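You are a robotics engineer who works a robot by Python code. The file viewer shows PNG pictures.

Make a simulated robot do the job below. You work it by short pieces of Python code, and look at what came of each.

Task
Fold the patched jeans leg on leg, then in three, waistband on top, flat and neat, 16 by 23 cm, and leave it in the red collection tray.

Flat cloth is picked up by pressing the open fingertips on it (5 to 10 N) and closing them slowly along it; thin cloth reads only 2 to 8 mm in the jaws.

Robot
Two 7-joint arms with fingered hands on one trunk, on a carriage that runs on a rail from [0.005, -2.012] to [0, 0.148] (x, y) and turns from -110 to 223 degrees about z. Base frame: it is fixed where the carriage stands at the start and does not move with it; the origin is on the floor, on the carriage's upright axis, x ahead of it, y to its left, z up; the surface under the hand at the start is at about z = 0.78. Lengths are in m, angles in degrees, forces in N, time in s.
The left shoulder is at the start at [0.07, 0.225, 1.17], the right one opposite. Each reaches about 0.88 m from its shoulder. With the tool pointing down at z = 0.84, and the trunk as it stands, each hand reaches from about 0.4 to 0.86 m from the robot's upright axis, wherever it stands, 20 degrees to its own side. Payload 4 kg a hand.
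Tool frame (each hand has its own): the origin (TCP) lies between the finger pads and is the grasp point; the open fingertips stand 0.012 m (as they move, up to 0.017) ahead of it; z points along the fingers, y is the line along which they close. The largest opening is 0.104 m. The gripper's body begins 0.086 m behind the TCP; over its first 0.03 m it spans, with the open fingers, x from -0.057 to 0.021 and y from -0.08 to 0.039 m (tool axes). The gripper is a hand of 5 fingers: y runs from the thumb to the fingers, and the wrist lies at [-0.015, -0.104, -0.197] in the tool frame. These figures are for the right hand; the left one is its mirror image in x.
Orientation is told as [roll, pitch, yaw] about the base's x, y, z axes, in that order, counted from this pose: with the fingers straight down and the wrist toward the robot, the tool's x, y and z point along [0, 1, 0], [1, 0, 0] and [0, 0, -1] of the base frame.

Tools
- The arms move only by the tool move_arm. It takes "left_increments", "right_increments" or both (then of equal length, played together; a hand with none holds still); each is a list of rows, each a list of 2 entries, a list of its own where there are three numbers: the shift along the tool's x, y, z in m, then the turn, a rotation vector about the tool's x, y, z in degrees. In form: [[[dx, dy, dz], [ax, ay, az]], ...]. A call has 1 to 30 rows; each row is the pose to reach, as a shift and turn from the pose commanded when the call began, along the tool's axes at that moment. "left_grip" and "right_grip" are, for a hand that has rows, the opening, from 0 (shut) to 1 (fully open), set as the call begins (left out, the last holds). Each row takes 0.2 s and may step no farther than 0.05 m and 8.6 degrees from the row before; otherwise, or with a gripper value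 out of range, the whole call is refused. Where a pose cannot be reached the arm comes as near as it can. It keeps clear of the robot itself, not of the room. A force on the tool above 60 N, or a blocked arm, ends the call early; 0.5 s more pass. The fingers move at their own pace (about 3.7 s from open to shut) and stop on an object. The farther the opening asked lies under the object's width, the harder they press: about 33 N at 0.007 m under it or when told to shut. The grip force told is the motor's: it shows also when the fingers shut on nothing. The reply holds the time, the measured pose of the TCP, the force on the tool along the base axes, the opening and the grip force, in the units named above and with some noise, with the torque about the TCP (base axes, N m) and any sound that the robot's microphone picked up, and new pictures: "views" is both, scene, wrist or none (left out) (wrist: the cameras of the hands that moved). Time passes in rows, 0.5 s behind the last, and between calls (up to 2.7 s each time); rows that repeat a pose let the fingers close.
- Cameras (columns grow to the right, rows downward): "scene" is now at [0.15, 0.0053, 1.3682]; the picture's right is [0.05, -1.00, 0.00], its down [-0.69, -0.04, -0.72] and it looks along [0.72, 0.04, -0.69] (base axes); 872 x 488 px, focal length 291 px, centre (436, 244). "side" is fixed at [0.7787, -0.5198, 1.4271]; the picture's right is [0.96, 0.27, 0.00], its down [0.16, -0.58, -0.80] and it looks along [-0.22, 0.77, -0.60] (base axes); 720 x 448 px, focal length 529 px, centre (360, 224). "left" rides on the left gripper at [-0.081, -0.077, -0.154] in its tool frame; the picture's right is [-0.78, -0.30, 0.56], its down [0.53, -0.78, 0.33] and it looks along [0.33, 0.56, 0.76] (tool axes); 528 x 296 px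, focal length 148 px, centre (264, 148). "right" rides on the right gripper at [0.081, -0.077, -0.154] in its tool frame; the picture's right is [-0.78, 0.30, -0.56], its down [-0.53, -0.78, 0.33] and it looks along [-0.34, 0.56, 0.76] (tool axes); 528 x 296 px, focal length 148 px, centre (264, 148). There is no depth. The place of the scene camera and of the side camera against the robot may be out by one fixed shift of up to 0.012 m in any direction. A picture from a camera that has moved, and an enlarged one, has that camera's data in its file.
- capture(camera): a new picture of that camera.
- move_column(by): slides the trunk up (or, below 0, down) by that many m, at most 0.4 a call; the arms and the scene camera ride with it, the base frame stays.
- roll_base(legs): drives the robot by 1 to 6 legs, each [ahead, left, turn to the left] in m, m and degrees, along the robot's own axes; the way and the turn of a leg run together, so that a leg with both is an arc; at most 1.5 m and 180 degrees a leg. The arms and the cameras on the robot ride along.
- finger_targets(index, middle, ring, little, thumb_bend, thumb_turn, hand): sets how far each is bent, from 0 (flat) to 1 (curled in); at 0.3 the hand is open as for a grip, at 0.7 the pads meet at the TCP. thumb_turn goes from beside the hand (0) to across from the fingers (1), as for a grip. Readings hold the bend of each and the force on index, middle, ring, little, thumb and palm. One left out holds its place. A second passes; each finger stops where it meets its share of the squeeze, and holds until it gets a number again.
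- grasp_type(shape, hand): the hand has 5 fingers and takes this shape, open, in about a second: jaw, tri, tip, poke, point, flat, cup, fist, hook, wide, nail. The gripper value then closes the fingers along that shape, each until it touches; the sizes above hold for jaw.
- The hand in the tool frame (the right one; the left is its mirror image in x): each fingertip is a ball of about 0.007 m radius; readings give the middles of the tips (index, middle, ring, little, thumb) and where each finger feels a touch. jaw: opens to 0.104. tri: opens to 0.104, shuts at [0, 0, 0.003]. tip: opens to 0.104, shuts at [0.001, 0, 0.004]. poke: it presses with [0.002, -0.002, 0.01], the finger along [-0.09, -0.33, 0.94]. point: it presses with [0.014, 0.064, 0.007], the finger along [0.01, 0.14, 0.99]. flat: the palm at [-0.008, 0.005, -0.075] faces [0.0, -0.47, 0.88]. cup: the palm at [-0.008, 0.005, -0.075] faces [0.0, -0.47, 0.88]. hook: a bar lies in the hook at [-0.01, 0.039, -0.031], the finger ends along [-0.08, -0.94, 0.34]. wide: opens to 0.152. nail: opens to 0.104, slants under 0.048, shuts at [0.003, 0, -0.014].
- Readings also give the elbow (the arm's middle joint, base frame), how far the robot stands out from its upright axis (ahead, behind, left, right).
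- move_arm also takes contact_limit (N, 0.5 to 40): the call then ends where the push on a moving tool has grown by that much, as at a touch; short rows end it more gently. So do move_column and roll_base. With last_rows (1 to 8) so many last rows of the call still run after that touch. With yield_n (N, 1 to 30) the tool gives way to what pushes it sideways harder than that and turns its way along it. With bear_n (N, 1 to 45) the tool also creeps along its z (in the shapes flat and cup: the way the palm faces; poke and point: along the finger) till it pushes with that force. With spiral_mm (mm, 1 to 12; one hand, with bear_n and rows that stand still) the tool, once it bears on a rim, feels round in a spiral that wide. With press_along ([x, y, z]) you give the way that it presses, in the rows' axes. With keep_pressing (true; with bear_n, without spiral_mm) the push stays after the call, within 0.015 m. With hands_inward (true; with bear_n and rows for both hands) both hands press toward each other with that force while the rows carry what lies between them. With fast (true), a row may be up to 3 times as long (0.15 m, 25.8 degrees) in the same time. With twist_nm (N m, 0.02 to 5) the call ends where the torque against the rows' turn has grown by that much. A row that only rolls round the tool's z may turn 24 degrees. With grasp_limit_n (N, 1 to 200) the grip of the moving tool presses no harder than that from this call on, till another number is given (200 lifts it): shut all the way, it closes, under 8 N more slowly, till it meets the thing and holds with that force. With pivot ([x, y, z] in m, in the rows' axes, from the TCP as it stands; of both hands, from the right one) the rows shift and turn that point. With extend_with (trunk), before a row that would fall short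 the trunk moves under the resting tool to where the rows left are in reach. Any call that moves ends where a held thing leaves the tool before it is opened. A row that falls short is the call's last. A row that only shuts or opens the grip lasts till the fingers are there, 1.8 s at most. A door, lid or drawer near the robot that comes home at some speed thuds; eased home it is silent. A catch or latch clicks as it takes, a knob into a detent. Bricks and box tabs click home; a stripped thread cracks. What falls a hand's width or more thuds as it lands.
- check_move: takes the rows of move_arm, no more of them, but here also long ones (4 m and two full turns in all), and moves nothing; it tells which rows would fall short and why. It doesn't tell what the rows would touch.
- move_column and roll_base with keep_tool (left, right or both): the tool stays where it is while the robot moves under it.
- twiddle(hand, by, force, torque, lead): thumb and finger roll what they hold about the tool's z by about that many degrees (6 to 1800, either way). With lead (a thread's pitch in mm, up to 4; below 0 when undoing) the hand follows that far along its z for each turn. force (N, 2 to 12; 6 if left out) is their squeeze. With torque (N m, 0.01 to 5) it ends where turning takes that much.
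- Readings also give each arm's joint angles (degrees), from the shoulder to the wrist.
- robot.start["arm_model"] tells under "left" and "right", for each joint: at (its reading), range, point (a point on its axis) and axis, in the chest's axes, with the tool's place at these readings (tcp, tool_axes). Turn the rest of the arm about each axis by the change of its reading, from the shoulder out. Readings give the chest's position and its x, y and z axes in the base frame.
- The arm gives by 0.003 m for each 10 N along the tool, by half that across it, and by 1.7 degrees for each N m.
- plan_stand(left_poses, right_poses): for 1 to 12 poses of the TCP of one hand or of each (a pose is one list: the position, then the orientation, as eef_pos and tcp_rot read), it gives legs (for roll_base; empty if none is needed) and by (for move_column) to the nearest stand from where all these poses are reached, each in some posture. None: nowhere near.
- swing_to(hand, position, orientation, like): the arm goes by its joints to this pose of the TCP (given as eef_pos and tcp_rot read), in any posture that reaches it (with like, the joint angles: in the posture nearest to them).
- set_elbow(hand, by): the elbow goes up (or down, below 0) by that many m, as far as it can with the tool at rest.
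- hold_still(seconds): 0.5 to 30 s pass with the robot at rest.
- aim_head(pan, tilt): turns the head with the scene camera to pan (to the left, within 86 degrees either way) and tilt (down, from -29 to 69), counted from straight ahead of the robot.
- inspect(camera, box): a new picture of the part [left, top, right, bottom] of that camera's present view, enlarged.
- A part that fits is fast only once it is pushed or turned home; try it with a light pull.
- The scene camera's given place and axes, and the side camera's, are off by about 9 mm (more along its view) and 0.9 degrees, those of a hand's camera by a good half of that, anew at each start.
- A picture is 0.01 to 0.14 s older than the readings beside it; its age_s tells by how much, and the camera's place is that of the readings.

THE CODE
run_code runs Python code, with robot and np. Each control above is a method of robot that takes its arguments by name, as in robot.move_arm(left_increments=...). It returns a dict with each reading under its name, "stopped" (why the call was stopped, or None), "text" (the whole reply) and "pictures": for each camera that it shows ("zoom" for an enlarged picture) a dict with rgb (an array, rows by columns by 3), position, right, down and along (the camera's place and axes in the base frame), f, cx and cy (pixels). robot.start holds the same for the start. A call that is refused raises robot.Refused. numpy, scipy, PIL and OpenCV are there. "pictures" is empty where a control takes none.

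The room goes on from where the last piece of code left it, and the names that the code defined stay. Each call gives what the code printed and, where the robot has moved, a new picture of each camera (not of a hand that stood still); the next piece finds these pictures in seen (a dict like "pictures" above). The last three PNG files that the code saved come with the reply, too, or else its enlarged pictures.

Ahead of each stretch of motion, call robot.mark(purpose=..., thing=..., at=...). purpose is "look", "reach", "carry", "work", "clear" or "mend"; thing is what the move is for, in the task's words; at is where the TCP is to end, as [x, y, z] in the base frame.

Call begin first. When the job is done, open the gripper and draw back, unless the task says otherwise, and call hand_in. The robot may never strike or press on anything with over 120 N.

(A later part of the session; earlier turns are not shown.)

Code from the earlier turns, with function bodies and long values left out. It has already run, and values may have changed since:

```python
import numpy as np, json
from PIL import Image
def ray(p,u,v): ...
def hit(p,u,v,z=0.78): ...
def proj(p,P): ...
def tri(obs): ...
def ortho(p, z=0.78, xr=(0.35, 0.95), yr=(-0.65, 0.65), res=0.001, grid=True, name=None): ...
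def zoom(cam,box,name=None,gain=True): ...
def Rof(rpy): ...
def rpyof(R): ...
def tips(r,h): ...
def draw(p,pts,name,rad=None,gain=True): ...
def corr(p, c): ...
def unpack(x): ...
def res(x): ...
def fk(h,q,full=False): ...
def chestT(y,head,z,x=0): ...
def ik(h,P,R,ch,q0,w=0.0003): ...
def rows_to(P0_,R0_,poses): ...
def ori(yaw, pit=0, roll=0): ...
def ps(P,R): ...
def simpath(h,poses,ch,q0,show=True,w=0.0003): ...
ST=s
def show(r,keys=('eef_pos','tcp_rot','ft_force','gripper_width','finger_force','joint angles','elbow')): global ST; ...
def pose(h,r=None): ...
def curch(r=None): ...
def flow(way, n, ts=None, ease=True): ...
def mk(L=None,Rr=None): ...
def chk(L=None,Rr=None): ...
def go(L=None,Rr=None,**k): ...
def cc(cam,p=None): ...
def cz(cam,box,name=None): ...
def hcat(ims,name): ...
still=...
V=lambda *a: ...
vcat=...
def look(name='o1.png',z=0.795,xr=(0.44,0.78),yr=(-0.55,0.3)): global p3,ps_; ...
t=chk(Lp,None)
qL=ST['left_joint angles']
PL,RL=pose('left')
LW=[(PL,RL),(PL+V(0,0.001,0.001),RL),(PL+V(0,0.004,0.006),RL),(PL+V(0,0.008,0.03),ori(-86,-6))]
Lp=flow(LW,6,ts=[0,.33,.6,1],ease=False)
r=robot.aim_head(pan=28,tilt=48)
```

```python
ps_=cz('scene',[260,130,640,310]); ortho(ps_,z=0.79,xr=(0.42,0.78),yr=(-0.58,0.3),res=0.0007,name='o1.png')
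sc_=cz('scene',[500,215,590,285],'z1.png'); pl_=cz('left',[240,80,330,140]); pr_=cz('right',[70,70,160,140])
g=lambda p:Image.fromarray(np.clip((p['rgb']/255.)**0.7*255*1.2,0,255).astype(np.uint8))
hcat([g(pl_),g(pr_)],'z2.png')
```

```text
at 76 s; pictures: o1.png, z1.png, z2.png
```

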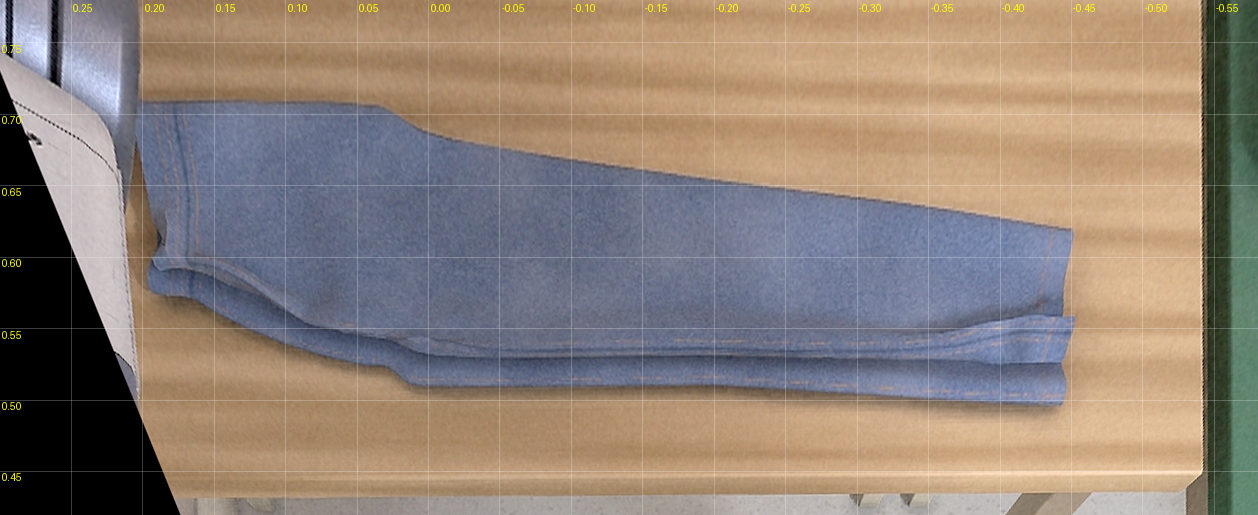

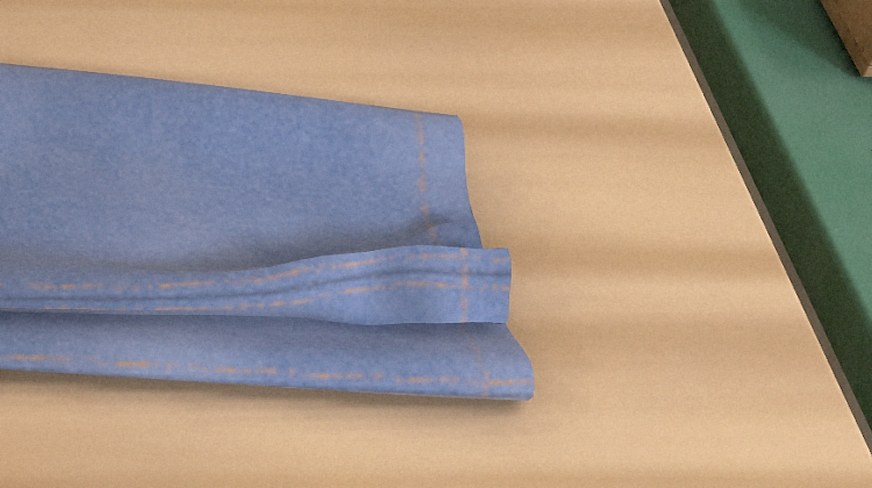

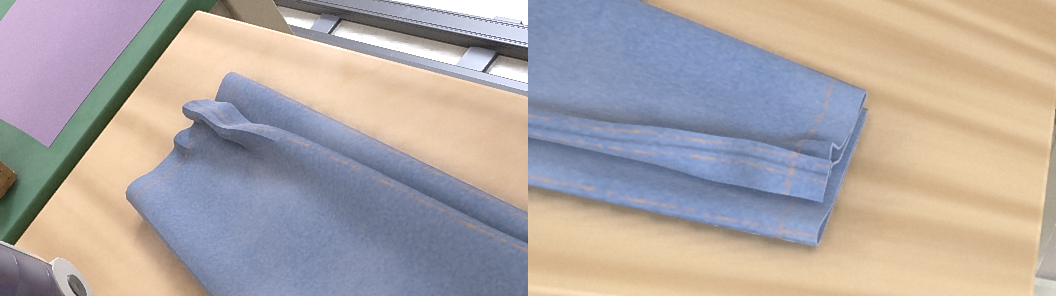

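```python
print(tri([(pr_,290,241),(sc_,533,394),(pl_,228,75)]))
print(tri([(pr_,337,92),(sc_,461,119),(pl_,127,193)]))
print(hit(pr_,340,110,0.787), tri([(pr_,302,160),(sc_,511,252),(pl_,184,106)]))
Lp=flow([pose('left'),(V(0.61,-0.34,0.91),ori(-100,-2)),(V(0.567,-0.437,0.835),ori(-92,3))],14)
t=chk(Lp,None)
if 'every row is in reach' in t:
    robot.mark(purpose='reach',thing='patched jeans, hems',at=[0.567,-0.437,0.793])
    r=go(Lp,None)
    pl_=cz('left',[190,100,360,250],'z1.png')
    ortho(pl_,z=0.785,xr=(0.48,0.66),yr=(-0.52,-0.34),res=0.0003,name='o1.png')
    ps_=cz('scene',[260,130,640,310]); ortho(ps_,z=0.79,xr=(0.42,0.78),yr=(-0.58,0.3),res=0.0007,name='o2.png')
```

```text
(array([ 0.49977181, -0.44644693,  0.79094673]), [np.float64(0.0018691747714225937), np.float64(0.0026460068970025875), np.float64(0.004121031606502037)])
(array([ 0.6090313 , -0.44671161,  0.79892099]), [np.float64(0.0017712159423552952), np.float64(0.00039840413819843337), np.float64(0.0015820996567545887)])
[ 0.60377736 -0.44853298  0.787     ] (array([ 0.54044028, -0.4428852 ,  0.80956396]), [np.float64(0.00056735826967615), np.float64(0.0007795338561121437), np.float64(0.0008840341474629019)])
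every row is in reach
left fingertips at the last pose, as now bent (base frame): [[0.56, -0.464, 0.83], [0.577, -0.465, 0.83], [0.594, -0.466, 0.834], [0.608, -0.469, 0.845], [0.568, -0.408, 0.834]]
t 78.9 stopped None base [0.0035, -0.1518, -28.1] chest [0.0003, -0.1493, 1.0993]
  left {'eef_pos': [0.567, -0.4374, 0.8353], 'tcp_rot': [0.1, 3.0, -92.0], 'ft_force': [0.4, 0.1, -0.1], 'gripper_width': 0.0426, 'finger_force': 0.0, 'joint angles': [60.4, 14.1, -48.6, 72.9, 63.4, -77.2, -22.1], 'elbow': [0.461, -0.062, 0.946]}
  right {'eef_pos': [0.295, -0.6259, 1.05], 'tcp_rot': [-0.4, -10.4, -26.9], 'ft_force': [0.1, -0.2, 0.1], 'gripper_width': 0.0322, 'finger_force': 0.1, 'joint angles': [55.2, 57.1, -19.0, 130.7, -120.7, 103.7, -136.2], 'elbow': [-0.028, -0.708, 1.006]}
at 79 s; pictures: scene, left, side, z1.png, o1.png, o2.png
```

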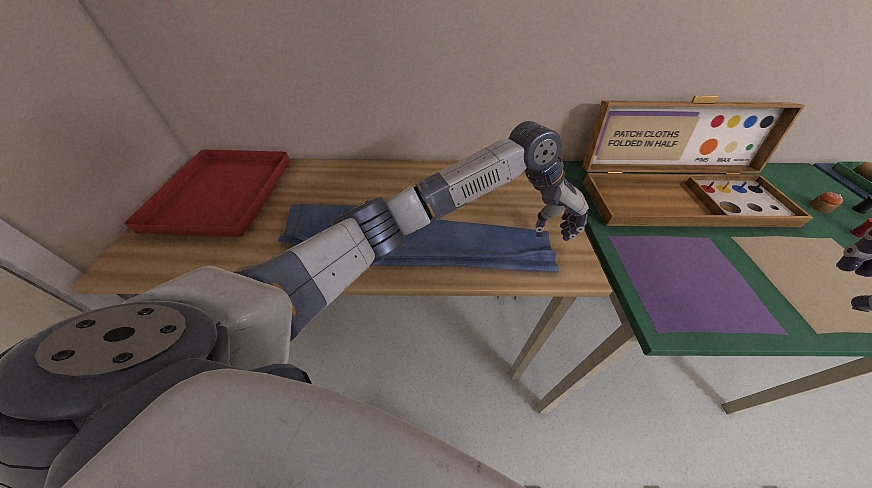

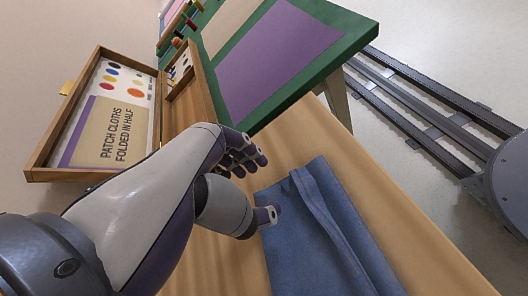

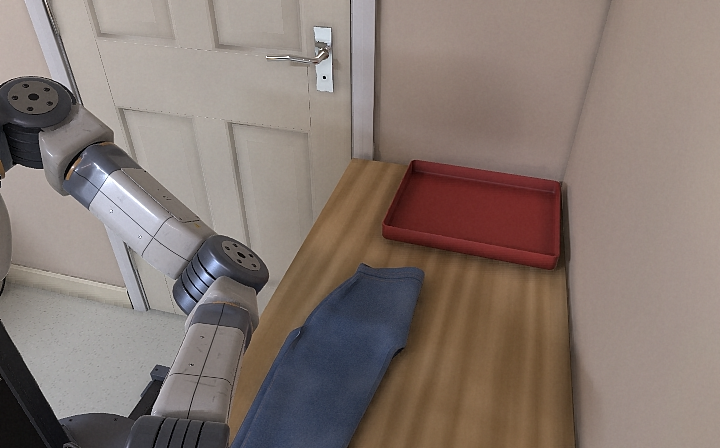

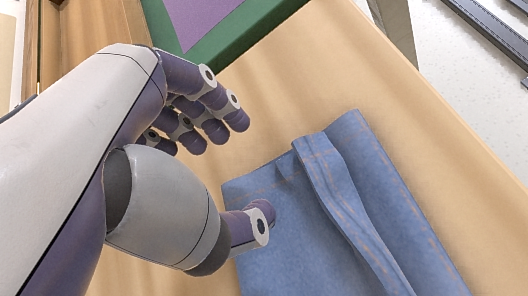

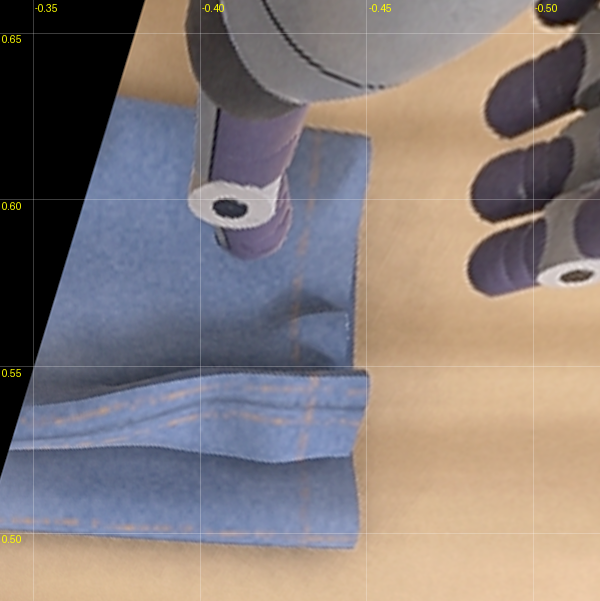

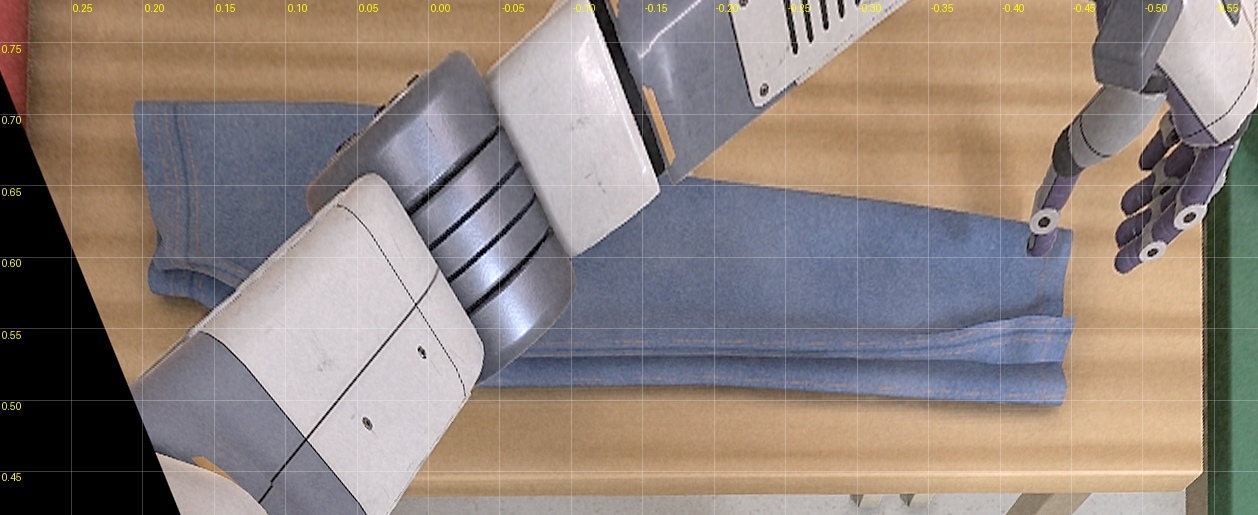

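```python
Lp=flow([pose('left'),(V(0.567,-0.4315,0.808),ori(-92,5)),(V(0.567,-0.4315,0.789),ori(-92,5))],7,ease=False)
robot.mark(purpose='reach',thing='patched jeans, hems',at=[0.567,-0.4315,0.794])
r=go(Lp,None,contact_limit=5)
r=robot.move_arm(left_increments=still(3),bear_n=8); show(r)
print(r['left_finger forces'],r['left_moment']); print(tips(r,'left').round(4))
pl_=cz('left',[200,120,360,250],'z1.png'); sc_=cz('scene',[500,205,590,280],'z2.png'); pr_=cz('right',[70,60,160,140],'z3.png')
```

```text
t 81.5 stopped stopped in row 7 (left hand): the force on the tool changed by as much as was asked; the commanded pose now lies on the row's line, as far along as the tool got base [0.0035, -0.1518, -28.1] chest [0.0, -0.1491, 1.0993]
  left {'eef_pos': [0.5668, -0.4317, 0.7942], 'tcp_rot': [0.0, 4.7, -92.0], 'ft_force': [0.7, 0.1, 1.3], 'gripper_width': 0.0423, 'finger_force': 0.0, 'joint angles': [57.6, 13.9, -49.9, 70.9, 61.8, -74.9, -24.0], 'elbow': [0.454, -0.06, 0.932]}
  right {'eef_pos': [0.2946, -0.6258, 1.0501], 'tcp_rot': [-0.4, -10.4, -26.9], 'ft_force': [0.0, -0.5, 0.1], 'gripper_width': 0.0322, 'finger_force': 0.0, 'joint angles': [55.2, 57.1, -19.0, 130.7, -120.7, 103.7, -136.2], 'elbow': [-0.028, -0.708, 1.006]}
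t 82.7 stopped None base [0.0035, -0.1518, -28.1] chest [-0.0006, -0.1488, 1.0994]
  left {'eef_pos': [0.5664, -0.4313, 0.7943], 'tcp_rot': [0.1, 4.2, -92.0], 'ft_force': [1.2, -0.3, 8.5], 'gripper_width': 0.0407, 'finger_force': 0.1, 'joint angles': [57.3, 14.1, -49.8, 71.3, 61.9, -74.5, -24.1], 'elbow': [0.454, -0.058, 0.93]}
  right {'eef_pos': [0.2941, -0.6255, 1.0504], 'tcp_rot': [-0.3, -10.5, -26.9], 'ft_force': [-0.2, -0.2, 0.1], 'gripper_width': 0.0322, 'finger_force': 0.0, 'joint angles': [55.2, 57.1, -19.0, 130.7, -120.7, 103.7, -136.2], 'elbow': [-0.028, -0.708, 1.006]}
[7.8, 0.0, 0.1, 0.0, 0.0, 0.0] [-0.24, 0.12, 0.0]
[[ 0.5591 -0.459   0.7879]
 [ 0.5763 -0.4592  0.7874]
 [ 0.594  -0.4603  0.7921]
 [ 0.6069 -0.4637  0.8046]
 [ 0.567  -0.4022  0.7939]]
at 83 s; pictures: scene, left, side, z1.png, z2.png, z3.png
```

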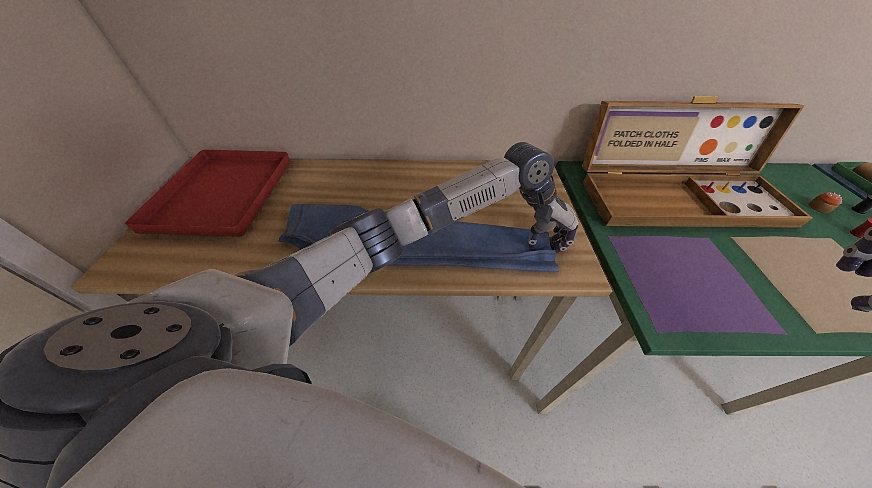

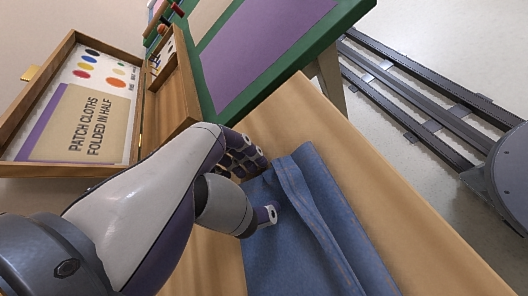

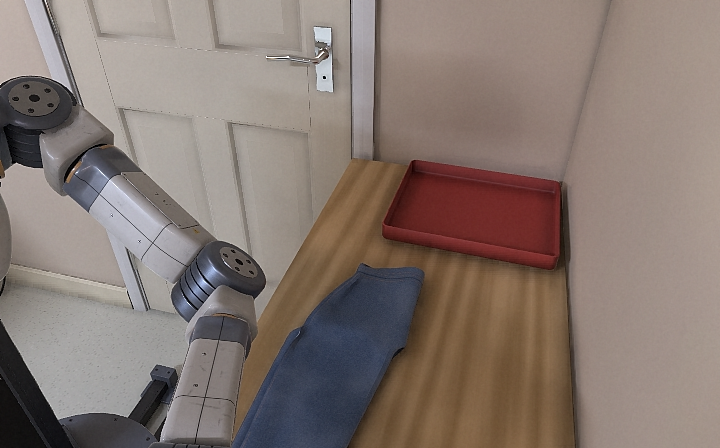

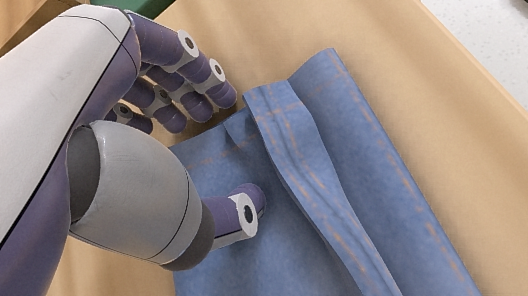

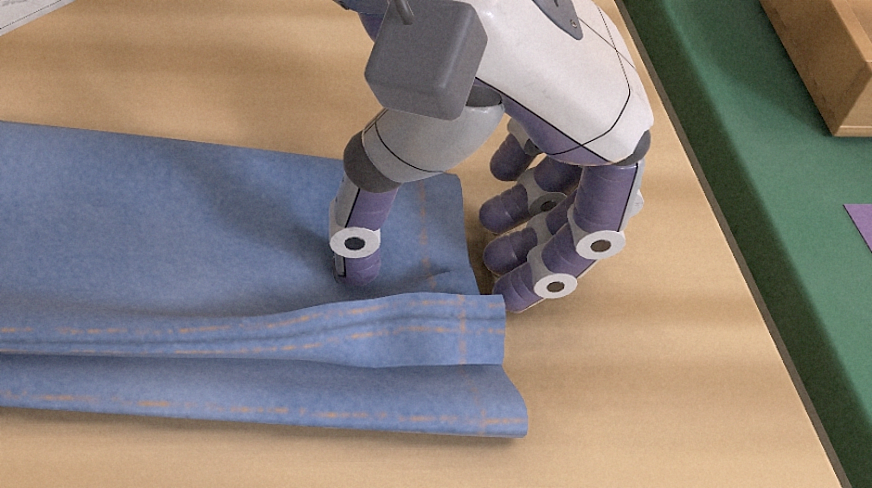

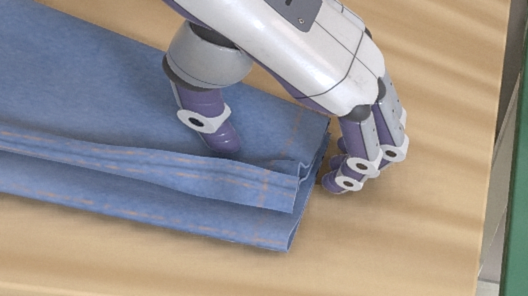

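```python
PL,RL=pose('left')
dp=[-1.7,-1.4,-0.8,0,1.0,2.0,2.5,2.5,2.5]
Lp=[(PL+V(0,0.0016*min(i+1,7),0),ori(-92,4.2+dp[i])) for i in range(9)]
robot.mark(purpose='reach',thing='patched jeans, hems',at=list(Lp[-1][0]))
r=go(Lp,None,left_grip=0,bear_n=7)
print(r['left_finger forces'],r['left_moment'],r['left_fingertips']); print(tips(r,'left').round(4))
pl_=cz('left',[200,120,360,250],'z1.png'); sc_=cz('scene',[500,205,590,280],'z2.png'); pr_=cz('right',[70,60,160,140],'z3.png')
```

```text
t 85.0 stopped None base [0.0035, -0.1518, -28.1] chest [-0.0004, -0.1487, 1.0994]
  left {'eef_pos': [0.5673, -0.419, 0.794], 'tcp_rot': [0.0, 7.2, -92.0], 'ft_force': [1.0, 0.3, 7.4], 'gripper_width': 0.0, 'finger_force': 32.8, 'joint angles': [58.0, 14.7, -50.4, 71.6, 61.7, -77.2, -23.4], 'elbow': [0.456, -0.056, 0.934]}
  right {'eef_pos': [0.2944, -0.6253, 1.0505], 'tcp_rot': [-0.4, -10.5, -26.8], 'ft_force': [0.5, -0.4, -0.2], 'gripper_width': 0.0322, 'finger_force': 0.1, 'joint angles': [55.2, 57.1, -19.0, 130.7, -120.7, 103.7, -136.2], 'elbow': [-0.028, -0.708, 1.006]}
[0.1, 0.0, 0.1, 0.0, 0.0, 0.0] [0.07, 0.04, -0.04] [[-0.0058, 0.0014, 0.0034], [0.0105, 0.0007, 0.0034], [0.0276, -0.0007, -0.0006], [0.0432, 0.0013, -0.0116], [-0.0003, -0.0122, 0.0032]]
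[[ 0.5615 -0.4198  0.7905]
 [ 0.5778 -0.4196  0.7905]
 [ 0.5949 -0.4193  0.7947]
 [ 0.6104 -0.4232  0.8053]
 [ 0.5674 -0.4065  0.7924]]
at 85 s; pictures: scene, left, side, z1.png, z2.png, z3.png
```

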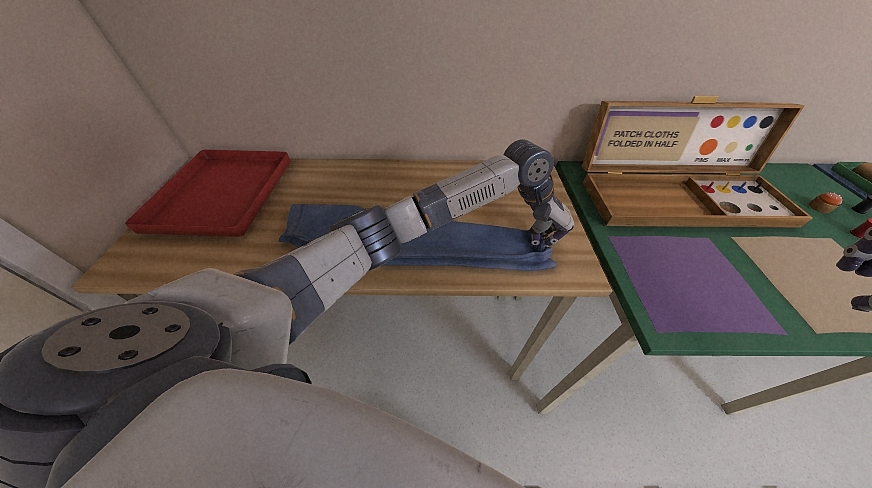

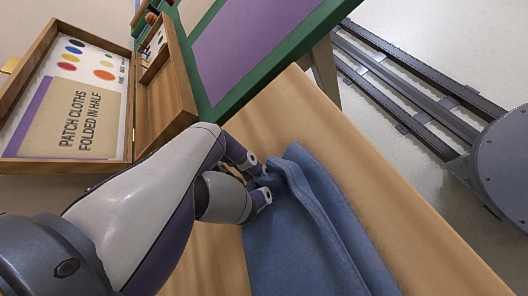

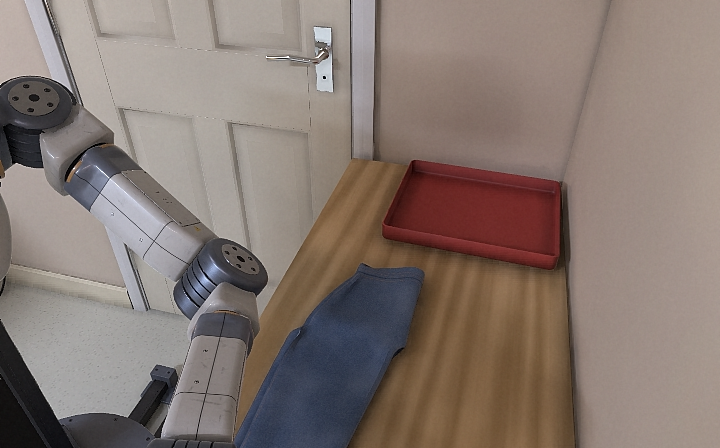

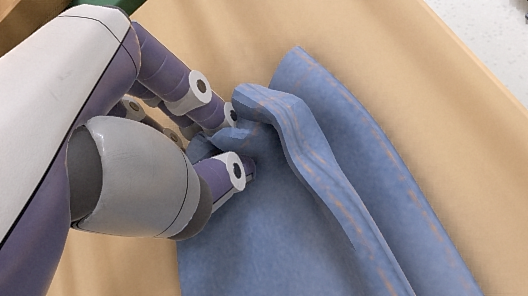

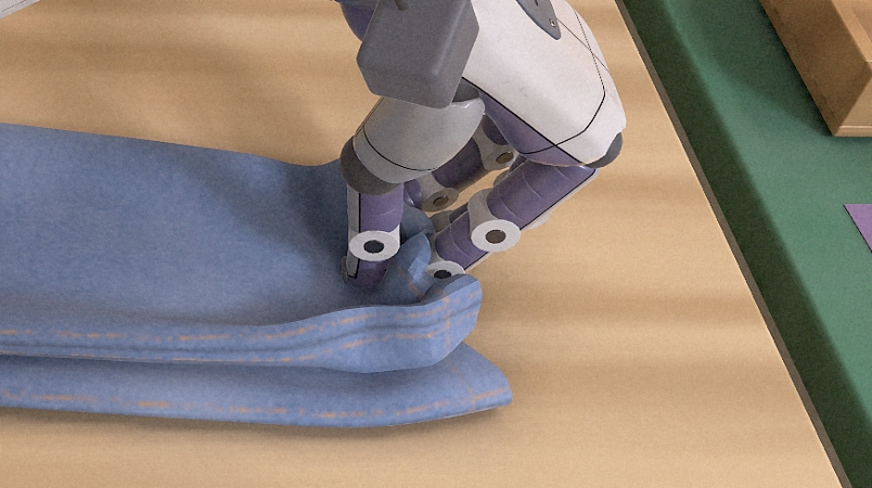

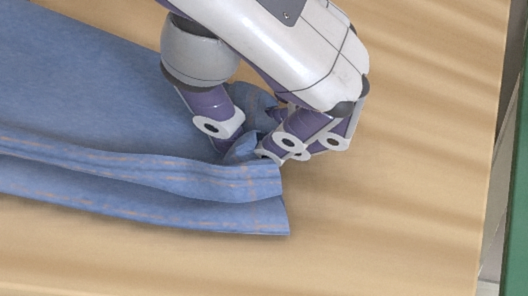

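```python
LW=[pose('left'),(V(0.568,-0.402,0.835),ori(-92,2)),(V(0.572,-0.345,0.888),ori(-91,-6)),(V(0.578,-0.262,0.918),ori(-91,-16))]
Lp=flow(LW,13,ts=[0,.25,.6,1])
t=chk(Lp+[(V(0.584,-0.18,0.895),ori(-90,-28)),(V(0.589,-0.112,0.825),ori(-90,-38))],None)
if 'every row is in reach' in t:
    robot.mark(purpose='work',thing='patched jeans, fold in three: hems',at=[0.589,-0.112,0.825])
    r=go(Lp,None); print(r['left_fingertips'])
    sc_=cz('scene',[400,160,600,290],'z2.png'); pr_=cz('right',[0,20,160,140],'z3.png')
```

```text
every row is in reach
left fingertips at the last pose, as now bent (base frame): [[0.581, -0.116, 0.82], [0.598, -0.116, 0.819], [0.617, -0.112, 0.821], [0.632, -0.106, 0.832], [0.588, -0.104, 0.811]]
t 88.2 stopped None base [0.0035, -0.1518, -28.1] chest [0.0003, -0.1494, 1.0993]
  left {'eef_pos': [0.5774, -0.2628, 0.9137], 'tcp_rot': [-0.1, -15.5, -91.1], 'ft_force': [0.4, 0.0, -0.5], 'gripper_width': 0.0, 'finger_force': 33.1, 'joint angles': [42.8, 42.0, -25.3, 101.9, 84.3, -74.4, -28.0], 'elbow': [0.438, 0.123, 0.922]}
  right {'eef_pos': [0.2949, -0.6261, 1.05], 'tcp_rot': [-0.3, -10.4, -26.9], 'ft_force': [0.2, -0.2, 0.0], 'gripper_width': 0.0322, 'finger_force': 0.0, 'joint angles': [55.3, 57.1, -19.0, 130.7, -120.6, 103.7, -136.2], 'elbow': [-0.028, -0.708, 1.007]}
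[[-0.0066, 0.0031, 0.0038], [0.0109, 0.0015, 0.0044], [0.0276, -0.0007, -0.0006], [0.0432, 0.0013, -0.0116], [-0.0002, -0.0104, 0.003]]
at 89 s; pictures: scene, left, side, z2.png, z3.png
```

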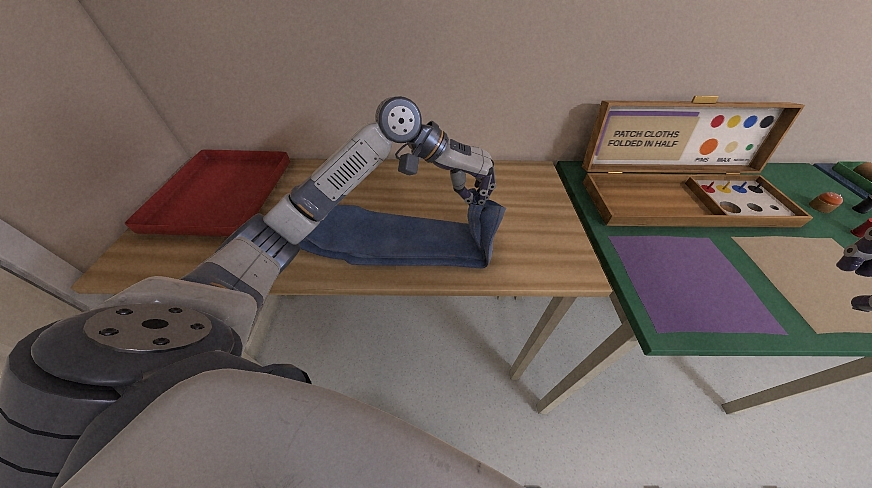

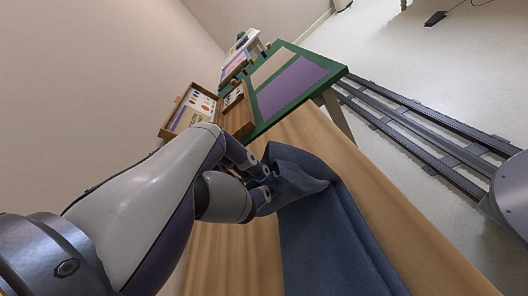

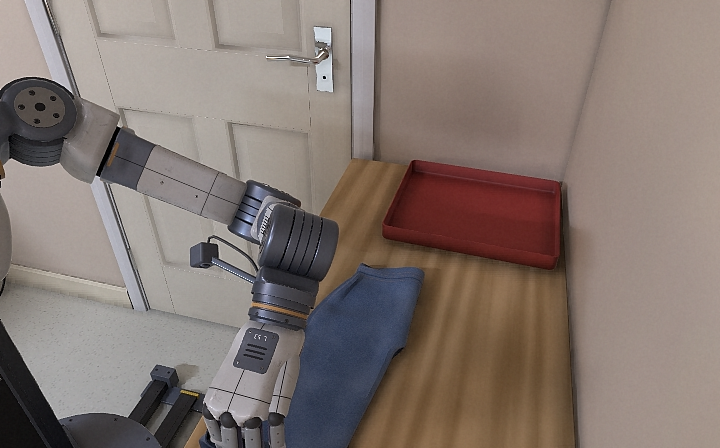

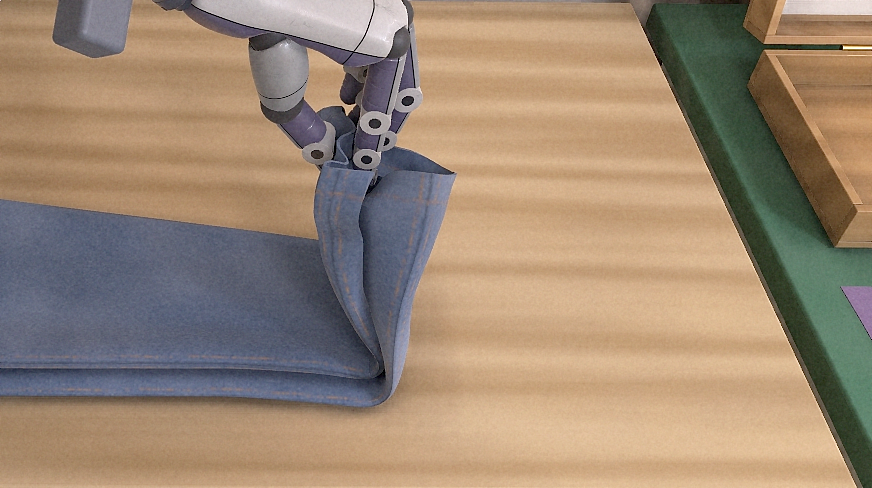

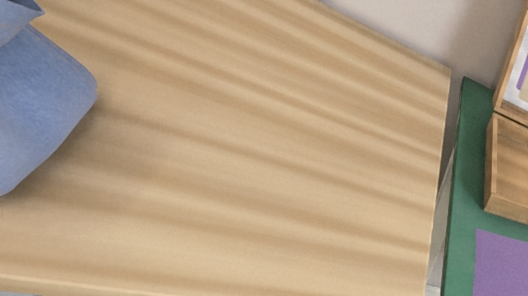

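```python
LW=[pose('left'),(V(0.583,-0.195,0.902),ori(-90,-26)),(V(0.587,-0.142,0.866),ori(-90,-34)),(V(0.589,-0.116,0.826),ori(-90,-38))]
Lp=flow(LW,12,ts=[0,.35,.7,1])
t=chk(Lp,None)
if 'every row is in reach' in t:
    robot.mark(purpose='work',thing='patched jeans, fold in three: hems',at=[0.589,-0.116,0.826])
    r=go(Lp,None); print(r['left_fingertips'])
    sc_=cz('scene',[330,170,530,290],'z1.png'); pl_=cz('left',[200,80,400,250],'z2.png')
    ps_=cz('scene',[260,130,640,310]); ortho(ps_,z=0.795,xr=(0.42,0.78),yr=(-0.58,0.3),res=0.0007,name='o2.png')
```

```text
every row is in reach
left fingertips at the last pose, as now bent (base frame): [[0.582, -0.121, 0.824], [0.6, -0.119, 0.823], [0.617, -0.116, 0.825], [0.632, -0.11, 0.836], [0.589, -0.109, 0.816]]
t 91.8 stopped None base [0.0035, -0.1518, -28.1] chest [0.0003, -0.1494, 1.0998]
  left {'eef_pos': [0.5889, -0.1164, 0.8256], 'tcp_rot': [-0.2, -38.1, -89.5], 'ft_force': [0.4, -0.1, -0.2], 'gripper_width': 0.0, 'finger_force': 33.6, 'joint angles': [3.7, 45.4, 6.9, 94.6, 113.9, -68.1, -70.2], 'elbow': [0.313, 0.215, 0.864]}
  right {'eef_pos': [0.295, -0.626, 1.0499], 'tcp_rot': [-0.4, -10.4, -26.9], 'ft_force': [0.2, -0.2, -0.1], 'gripper_width': 0.0322, 'finger_force': 0.1, 'joint angles': [55.1, 57.1, -19.0, 130.8, -120.7, 103.6, -136.2], 'elbow': [-0.029, -0.708, 1.007]}
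[[-0.0066, 0.0031, 0.0038], [0.0109, 0.0023, 0.0048], [0.0276, -0.0007, -0.0006], [0.0432, 0.0013, -0.0116], [-0.0012, -0.01, 0.0032]]
at 92 s; pictures: scene, left, side, z1.png, z2.png, o2.png
```

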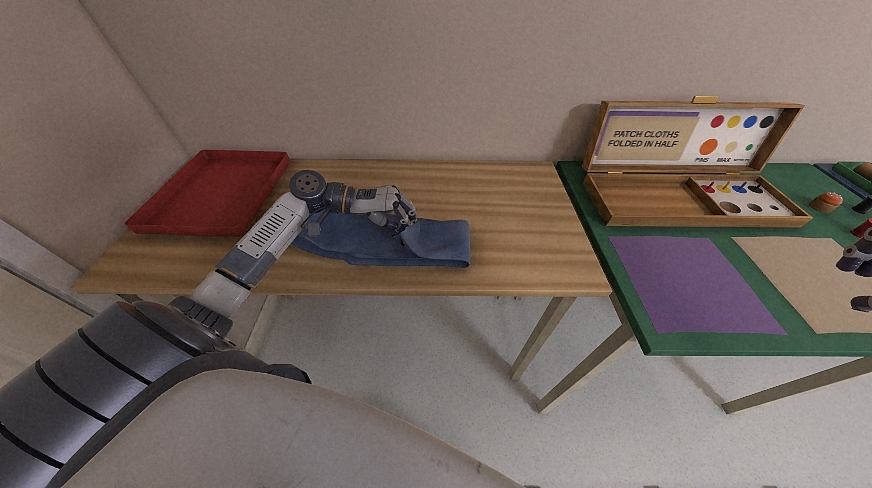

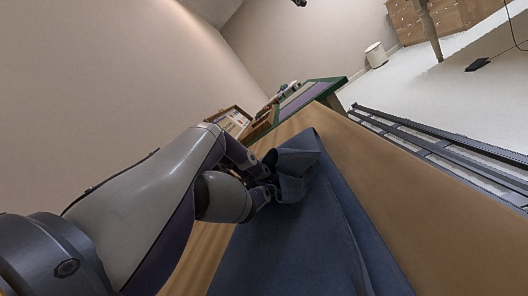

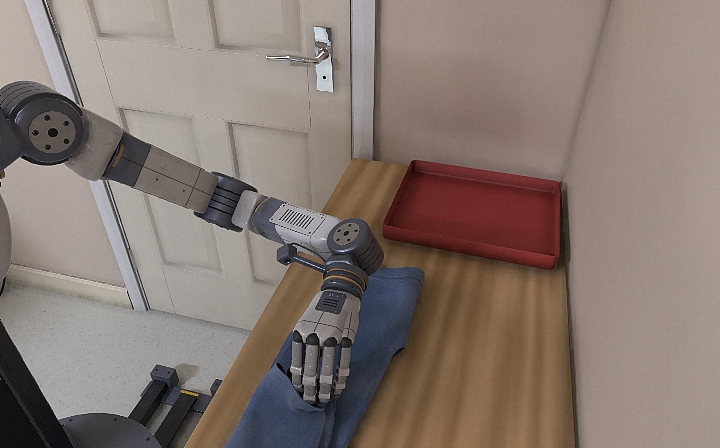

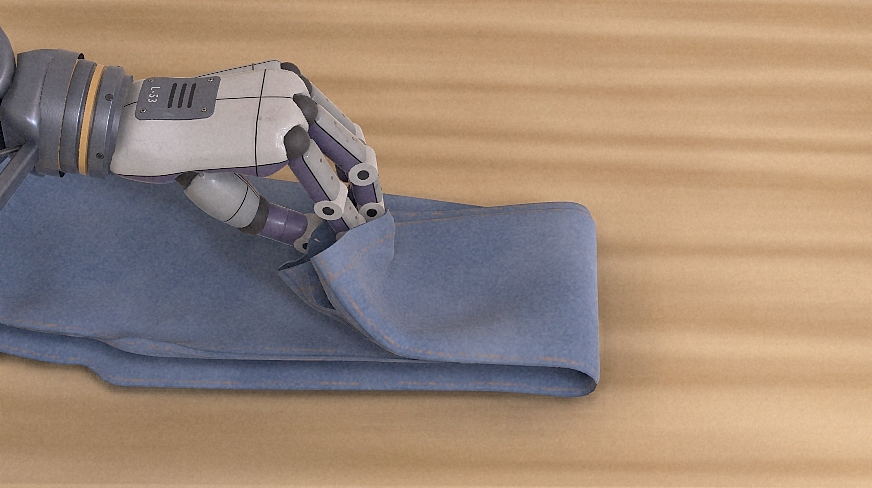

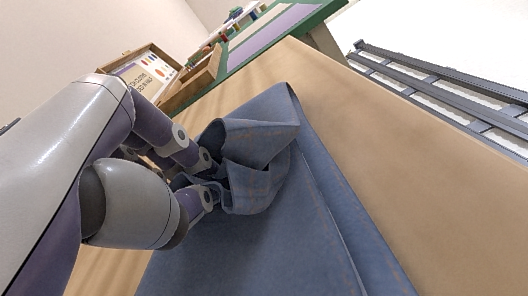

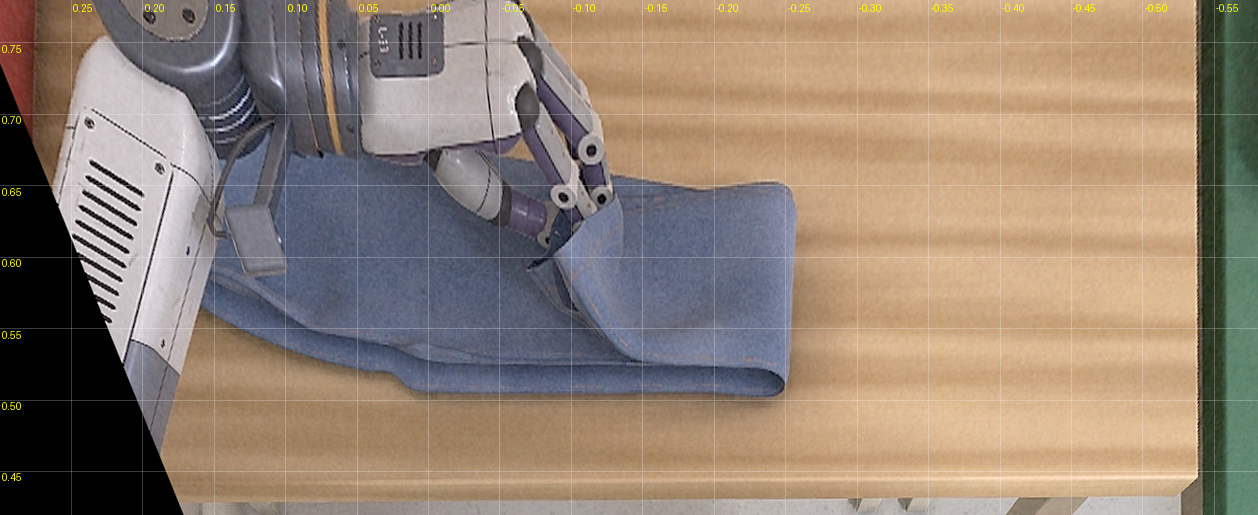

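```python
PL,RL=pose('left')
LW=[(PL,RL),(PL+V(0,0.003,0.001),ori(-90,-39)),(PL+V(0,0.012,0.003),ori(-90,-40)),(PL+V(0,0.055,0.010),ori(-90,-38)),(PL+V(0.004,0.09,0.04),ori(-90,-28)),(V(0.61,0.04,0.90),ori(-90,-14))]
Lp=flow(LW,16,ts=[0,0.14,0.28,0.56,0.78,1],ease=False)
t=chk(Lp,None)
if 'every row is in reach' in t:
    robot.mark(purpose='clear',thing='patched jeans',at=[0.61,0.04,0.90])
    r=go(Lp,None,left_grip=0.2)
    sc_=cz('scene',[330,170,530,290],'z1.png'); pl_=cz('left',[200,60,400,230],'z2.png'); sz=cz('side',[210,310,430,448],'z3.png')
```

```text
every row is in reach
left fingertips at the last pose, as now bent (base frame): [[0.604, 0.036, 0.896], [0.623, 0.037, 0.895], [0.639, 0.04, 0.9], [0.654, 0.041, 0.912], [0.611, 0.049, 0.894]]
t 95.5 stopped None base [0.0035, -0.1518, -28.1] chest [0.0003, -0.1492, 1.1001]
  left {'eef_pos': [0.6109, 0.0407, 0.9003], 'tcp_rot': [0.0, -14.1, -90.3], 'ft_force': [0.6, -0.2, 0.2], 'gripper_width': 0.0216, 'finger_force': 0.1, 'joint angles': [-0.6, 69.1, 17.6, 90.9, 115.0, -83.8, -63.5], 'elbow': [0.333, 0.291, 0.984]}
  right {'eef_pos': [0.2949, -0.6259, 1.05], 'tcp_rot': [-0.4, -10.4, -26.9], 'ft_force': [0.1, -0.3, 0.0], 'gripper_width': 0.0322, 'finger_force': 0.1, 'joint angles': [55.1, 57.2, -19.0, 130.8, -120.7, 103.6, -136.2], 'elbow': [-0.029, -0.708, 1.007]}
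at 95 s; pictures: scene, left, side, z1.png, z2.png, z3.png
```

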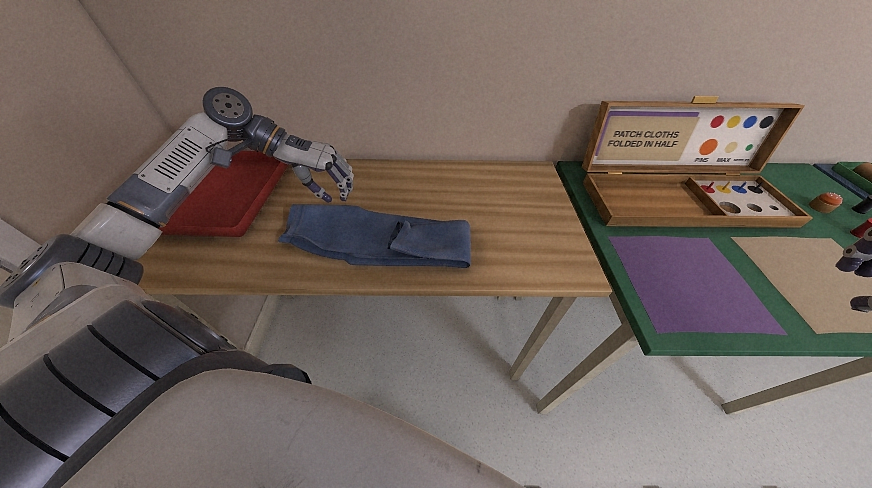

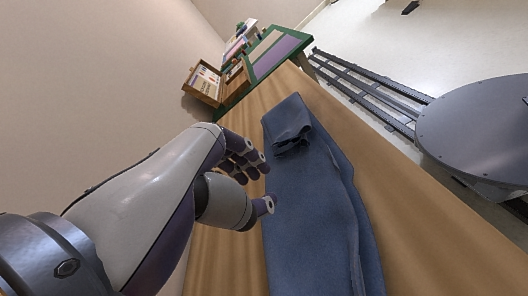

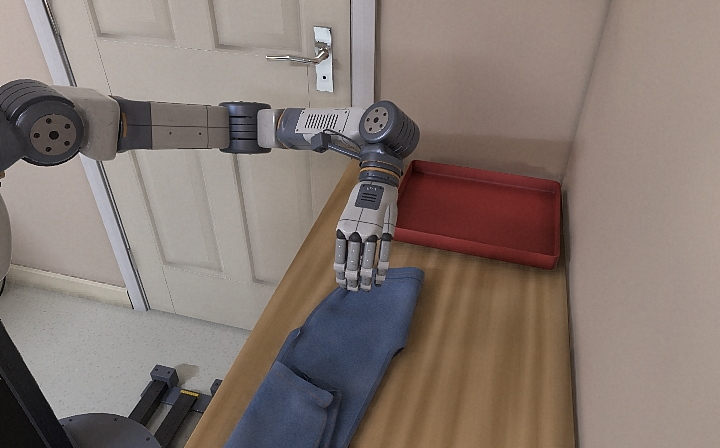

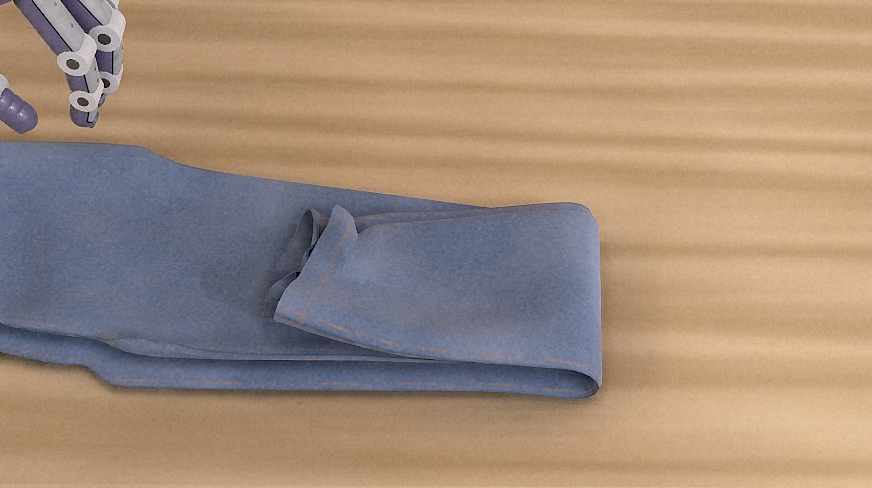

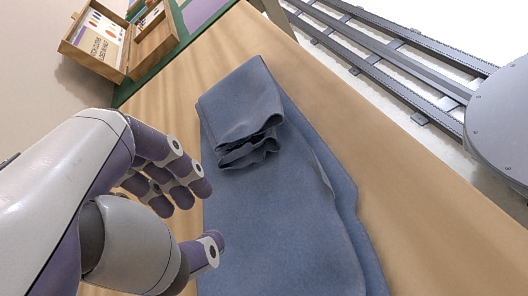

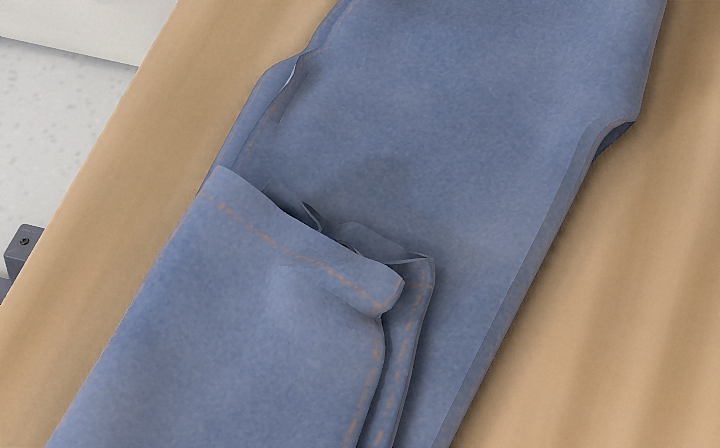

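```python
for n,o in {'outer top':[(sc_,274,318),(sz,220,166),(pl_,283,117)],'inner top':[(sc_,338,206),(sz,403,283),(pl_,215,152)],'inner low':[(sc_,308,210),(sz,433,260),(pl_,221,168)]}.items():
    X,e=tri(o); print(n,X.round(4),np.round(e,4))
ps_=cz('scene',[260,130,640,310]); sd_=cz('side',[200,230,560,448])
vcat([ortho(ps_,z=0.80,xr=(0.46,0.76),yr=(-0.32,0.3),res=0.0006),ortho(sd_,z=0.80,xr=(0.46,0.76),yr=(-0.32,0.3),res=0.0006)],'o1.png')
pl2=cz('left',[255,105,330,170],'z2.png'); sc2=cz('scene',[370,205,450,265],'z1.png')
```

```text
outer top [ 0.5329 -0.0761  0.8227] [0.0007 0.0014 0.0011]
inner top [ 0.6273 -0.1033  0.8133] [0.001  0.0009 0.0003]
inner low [ 0.6324 -0.0833  0.8033] [0.0016 0.0012 0.0025]
at 95 s; pictures: o1.png, z2.png, z1.png
```

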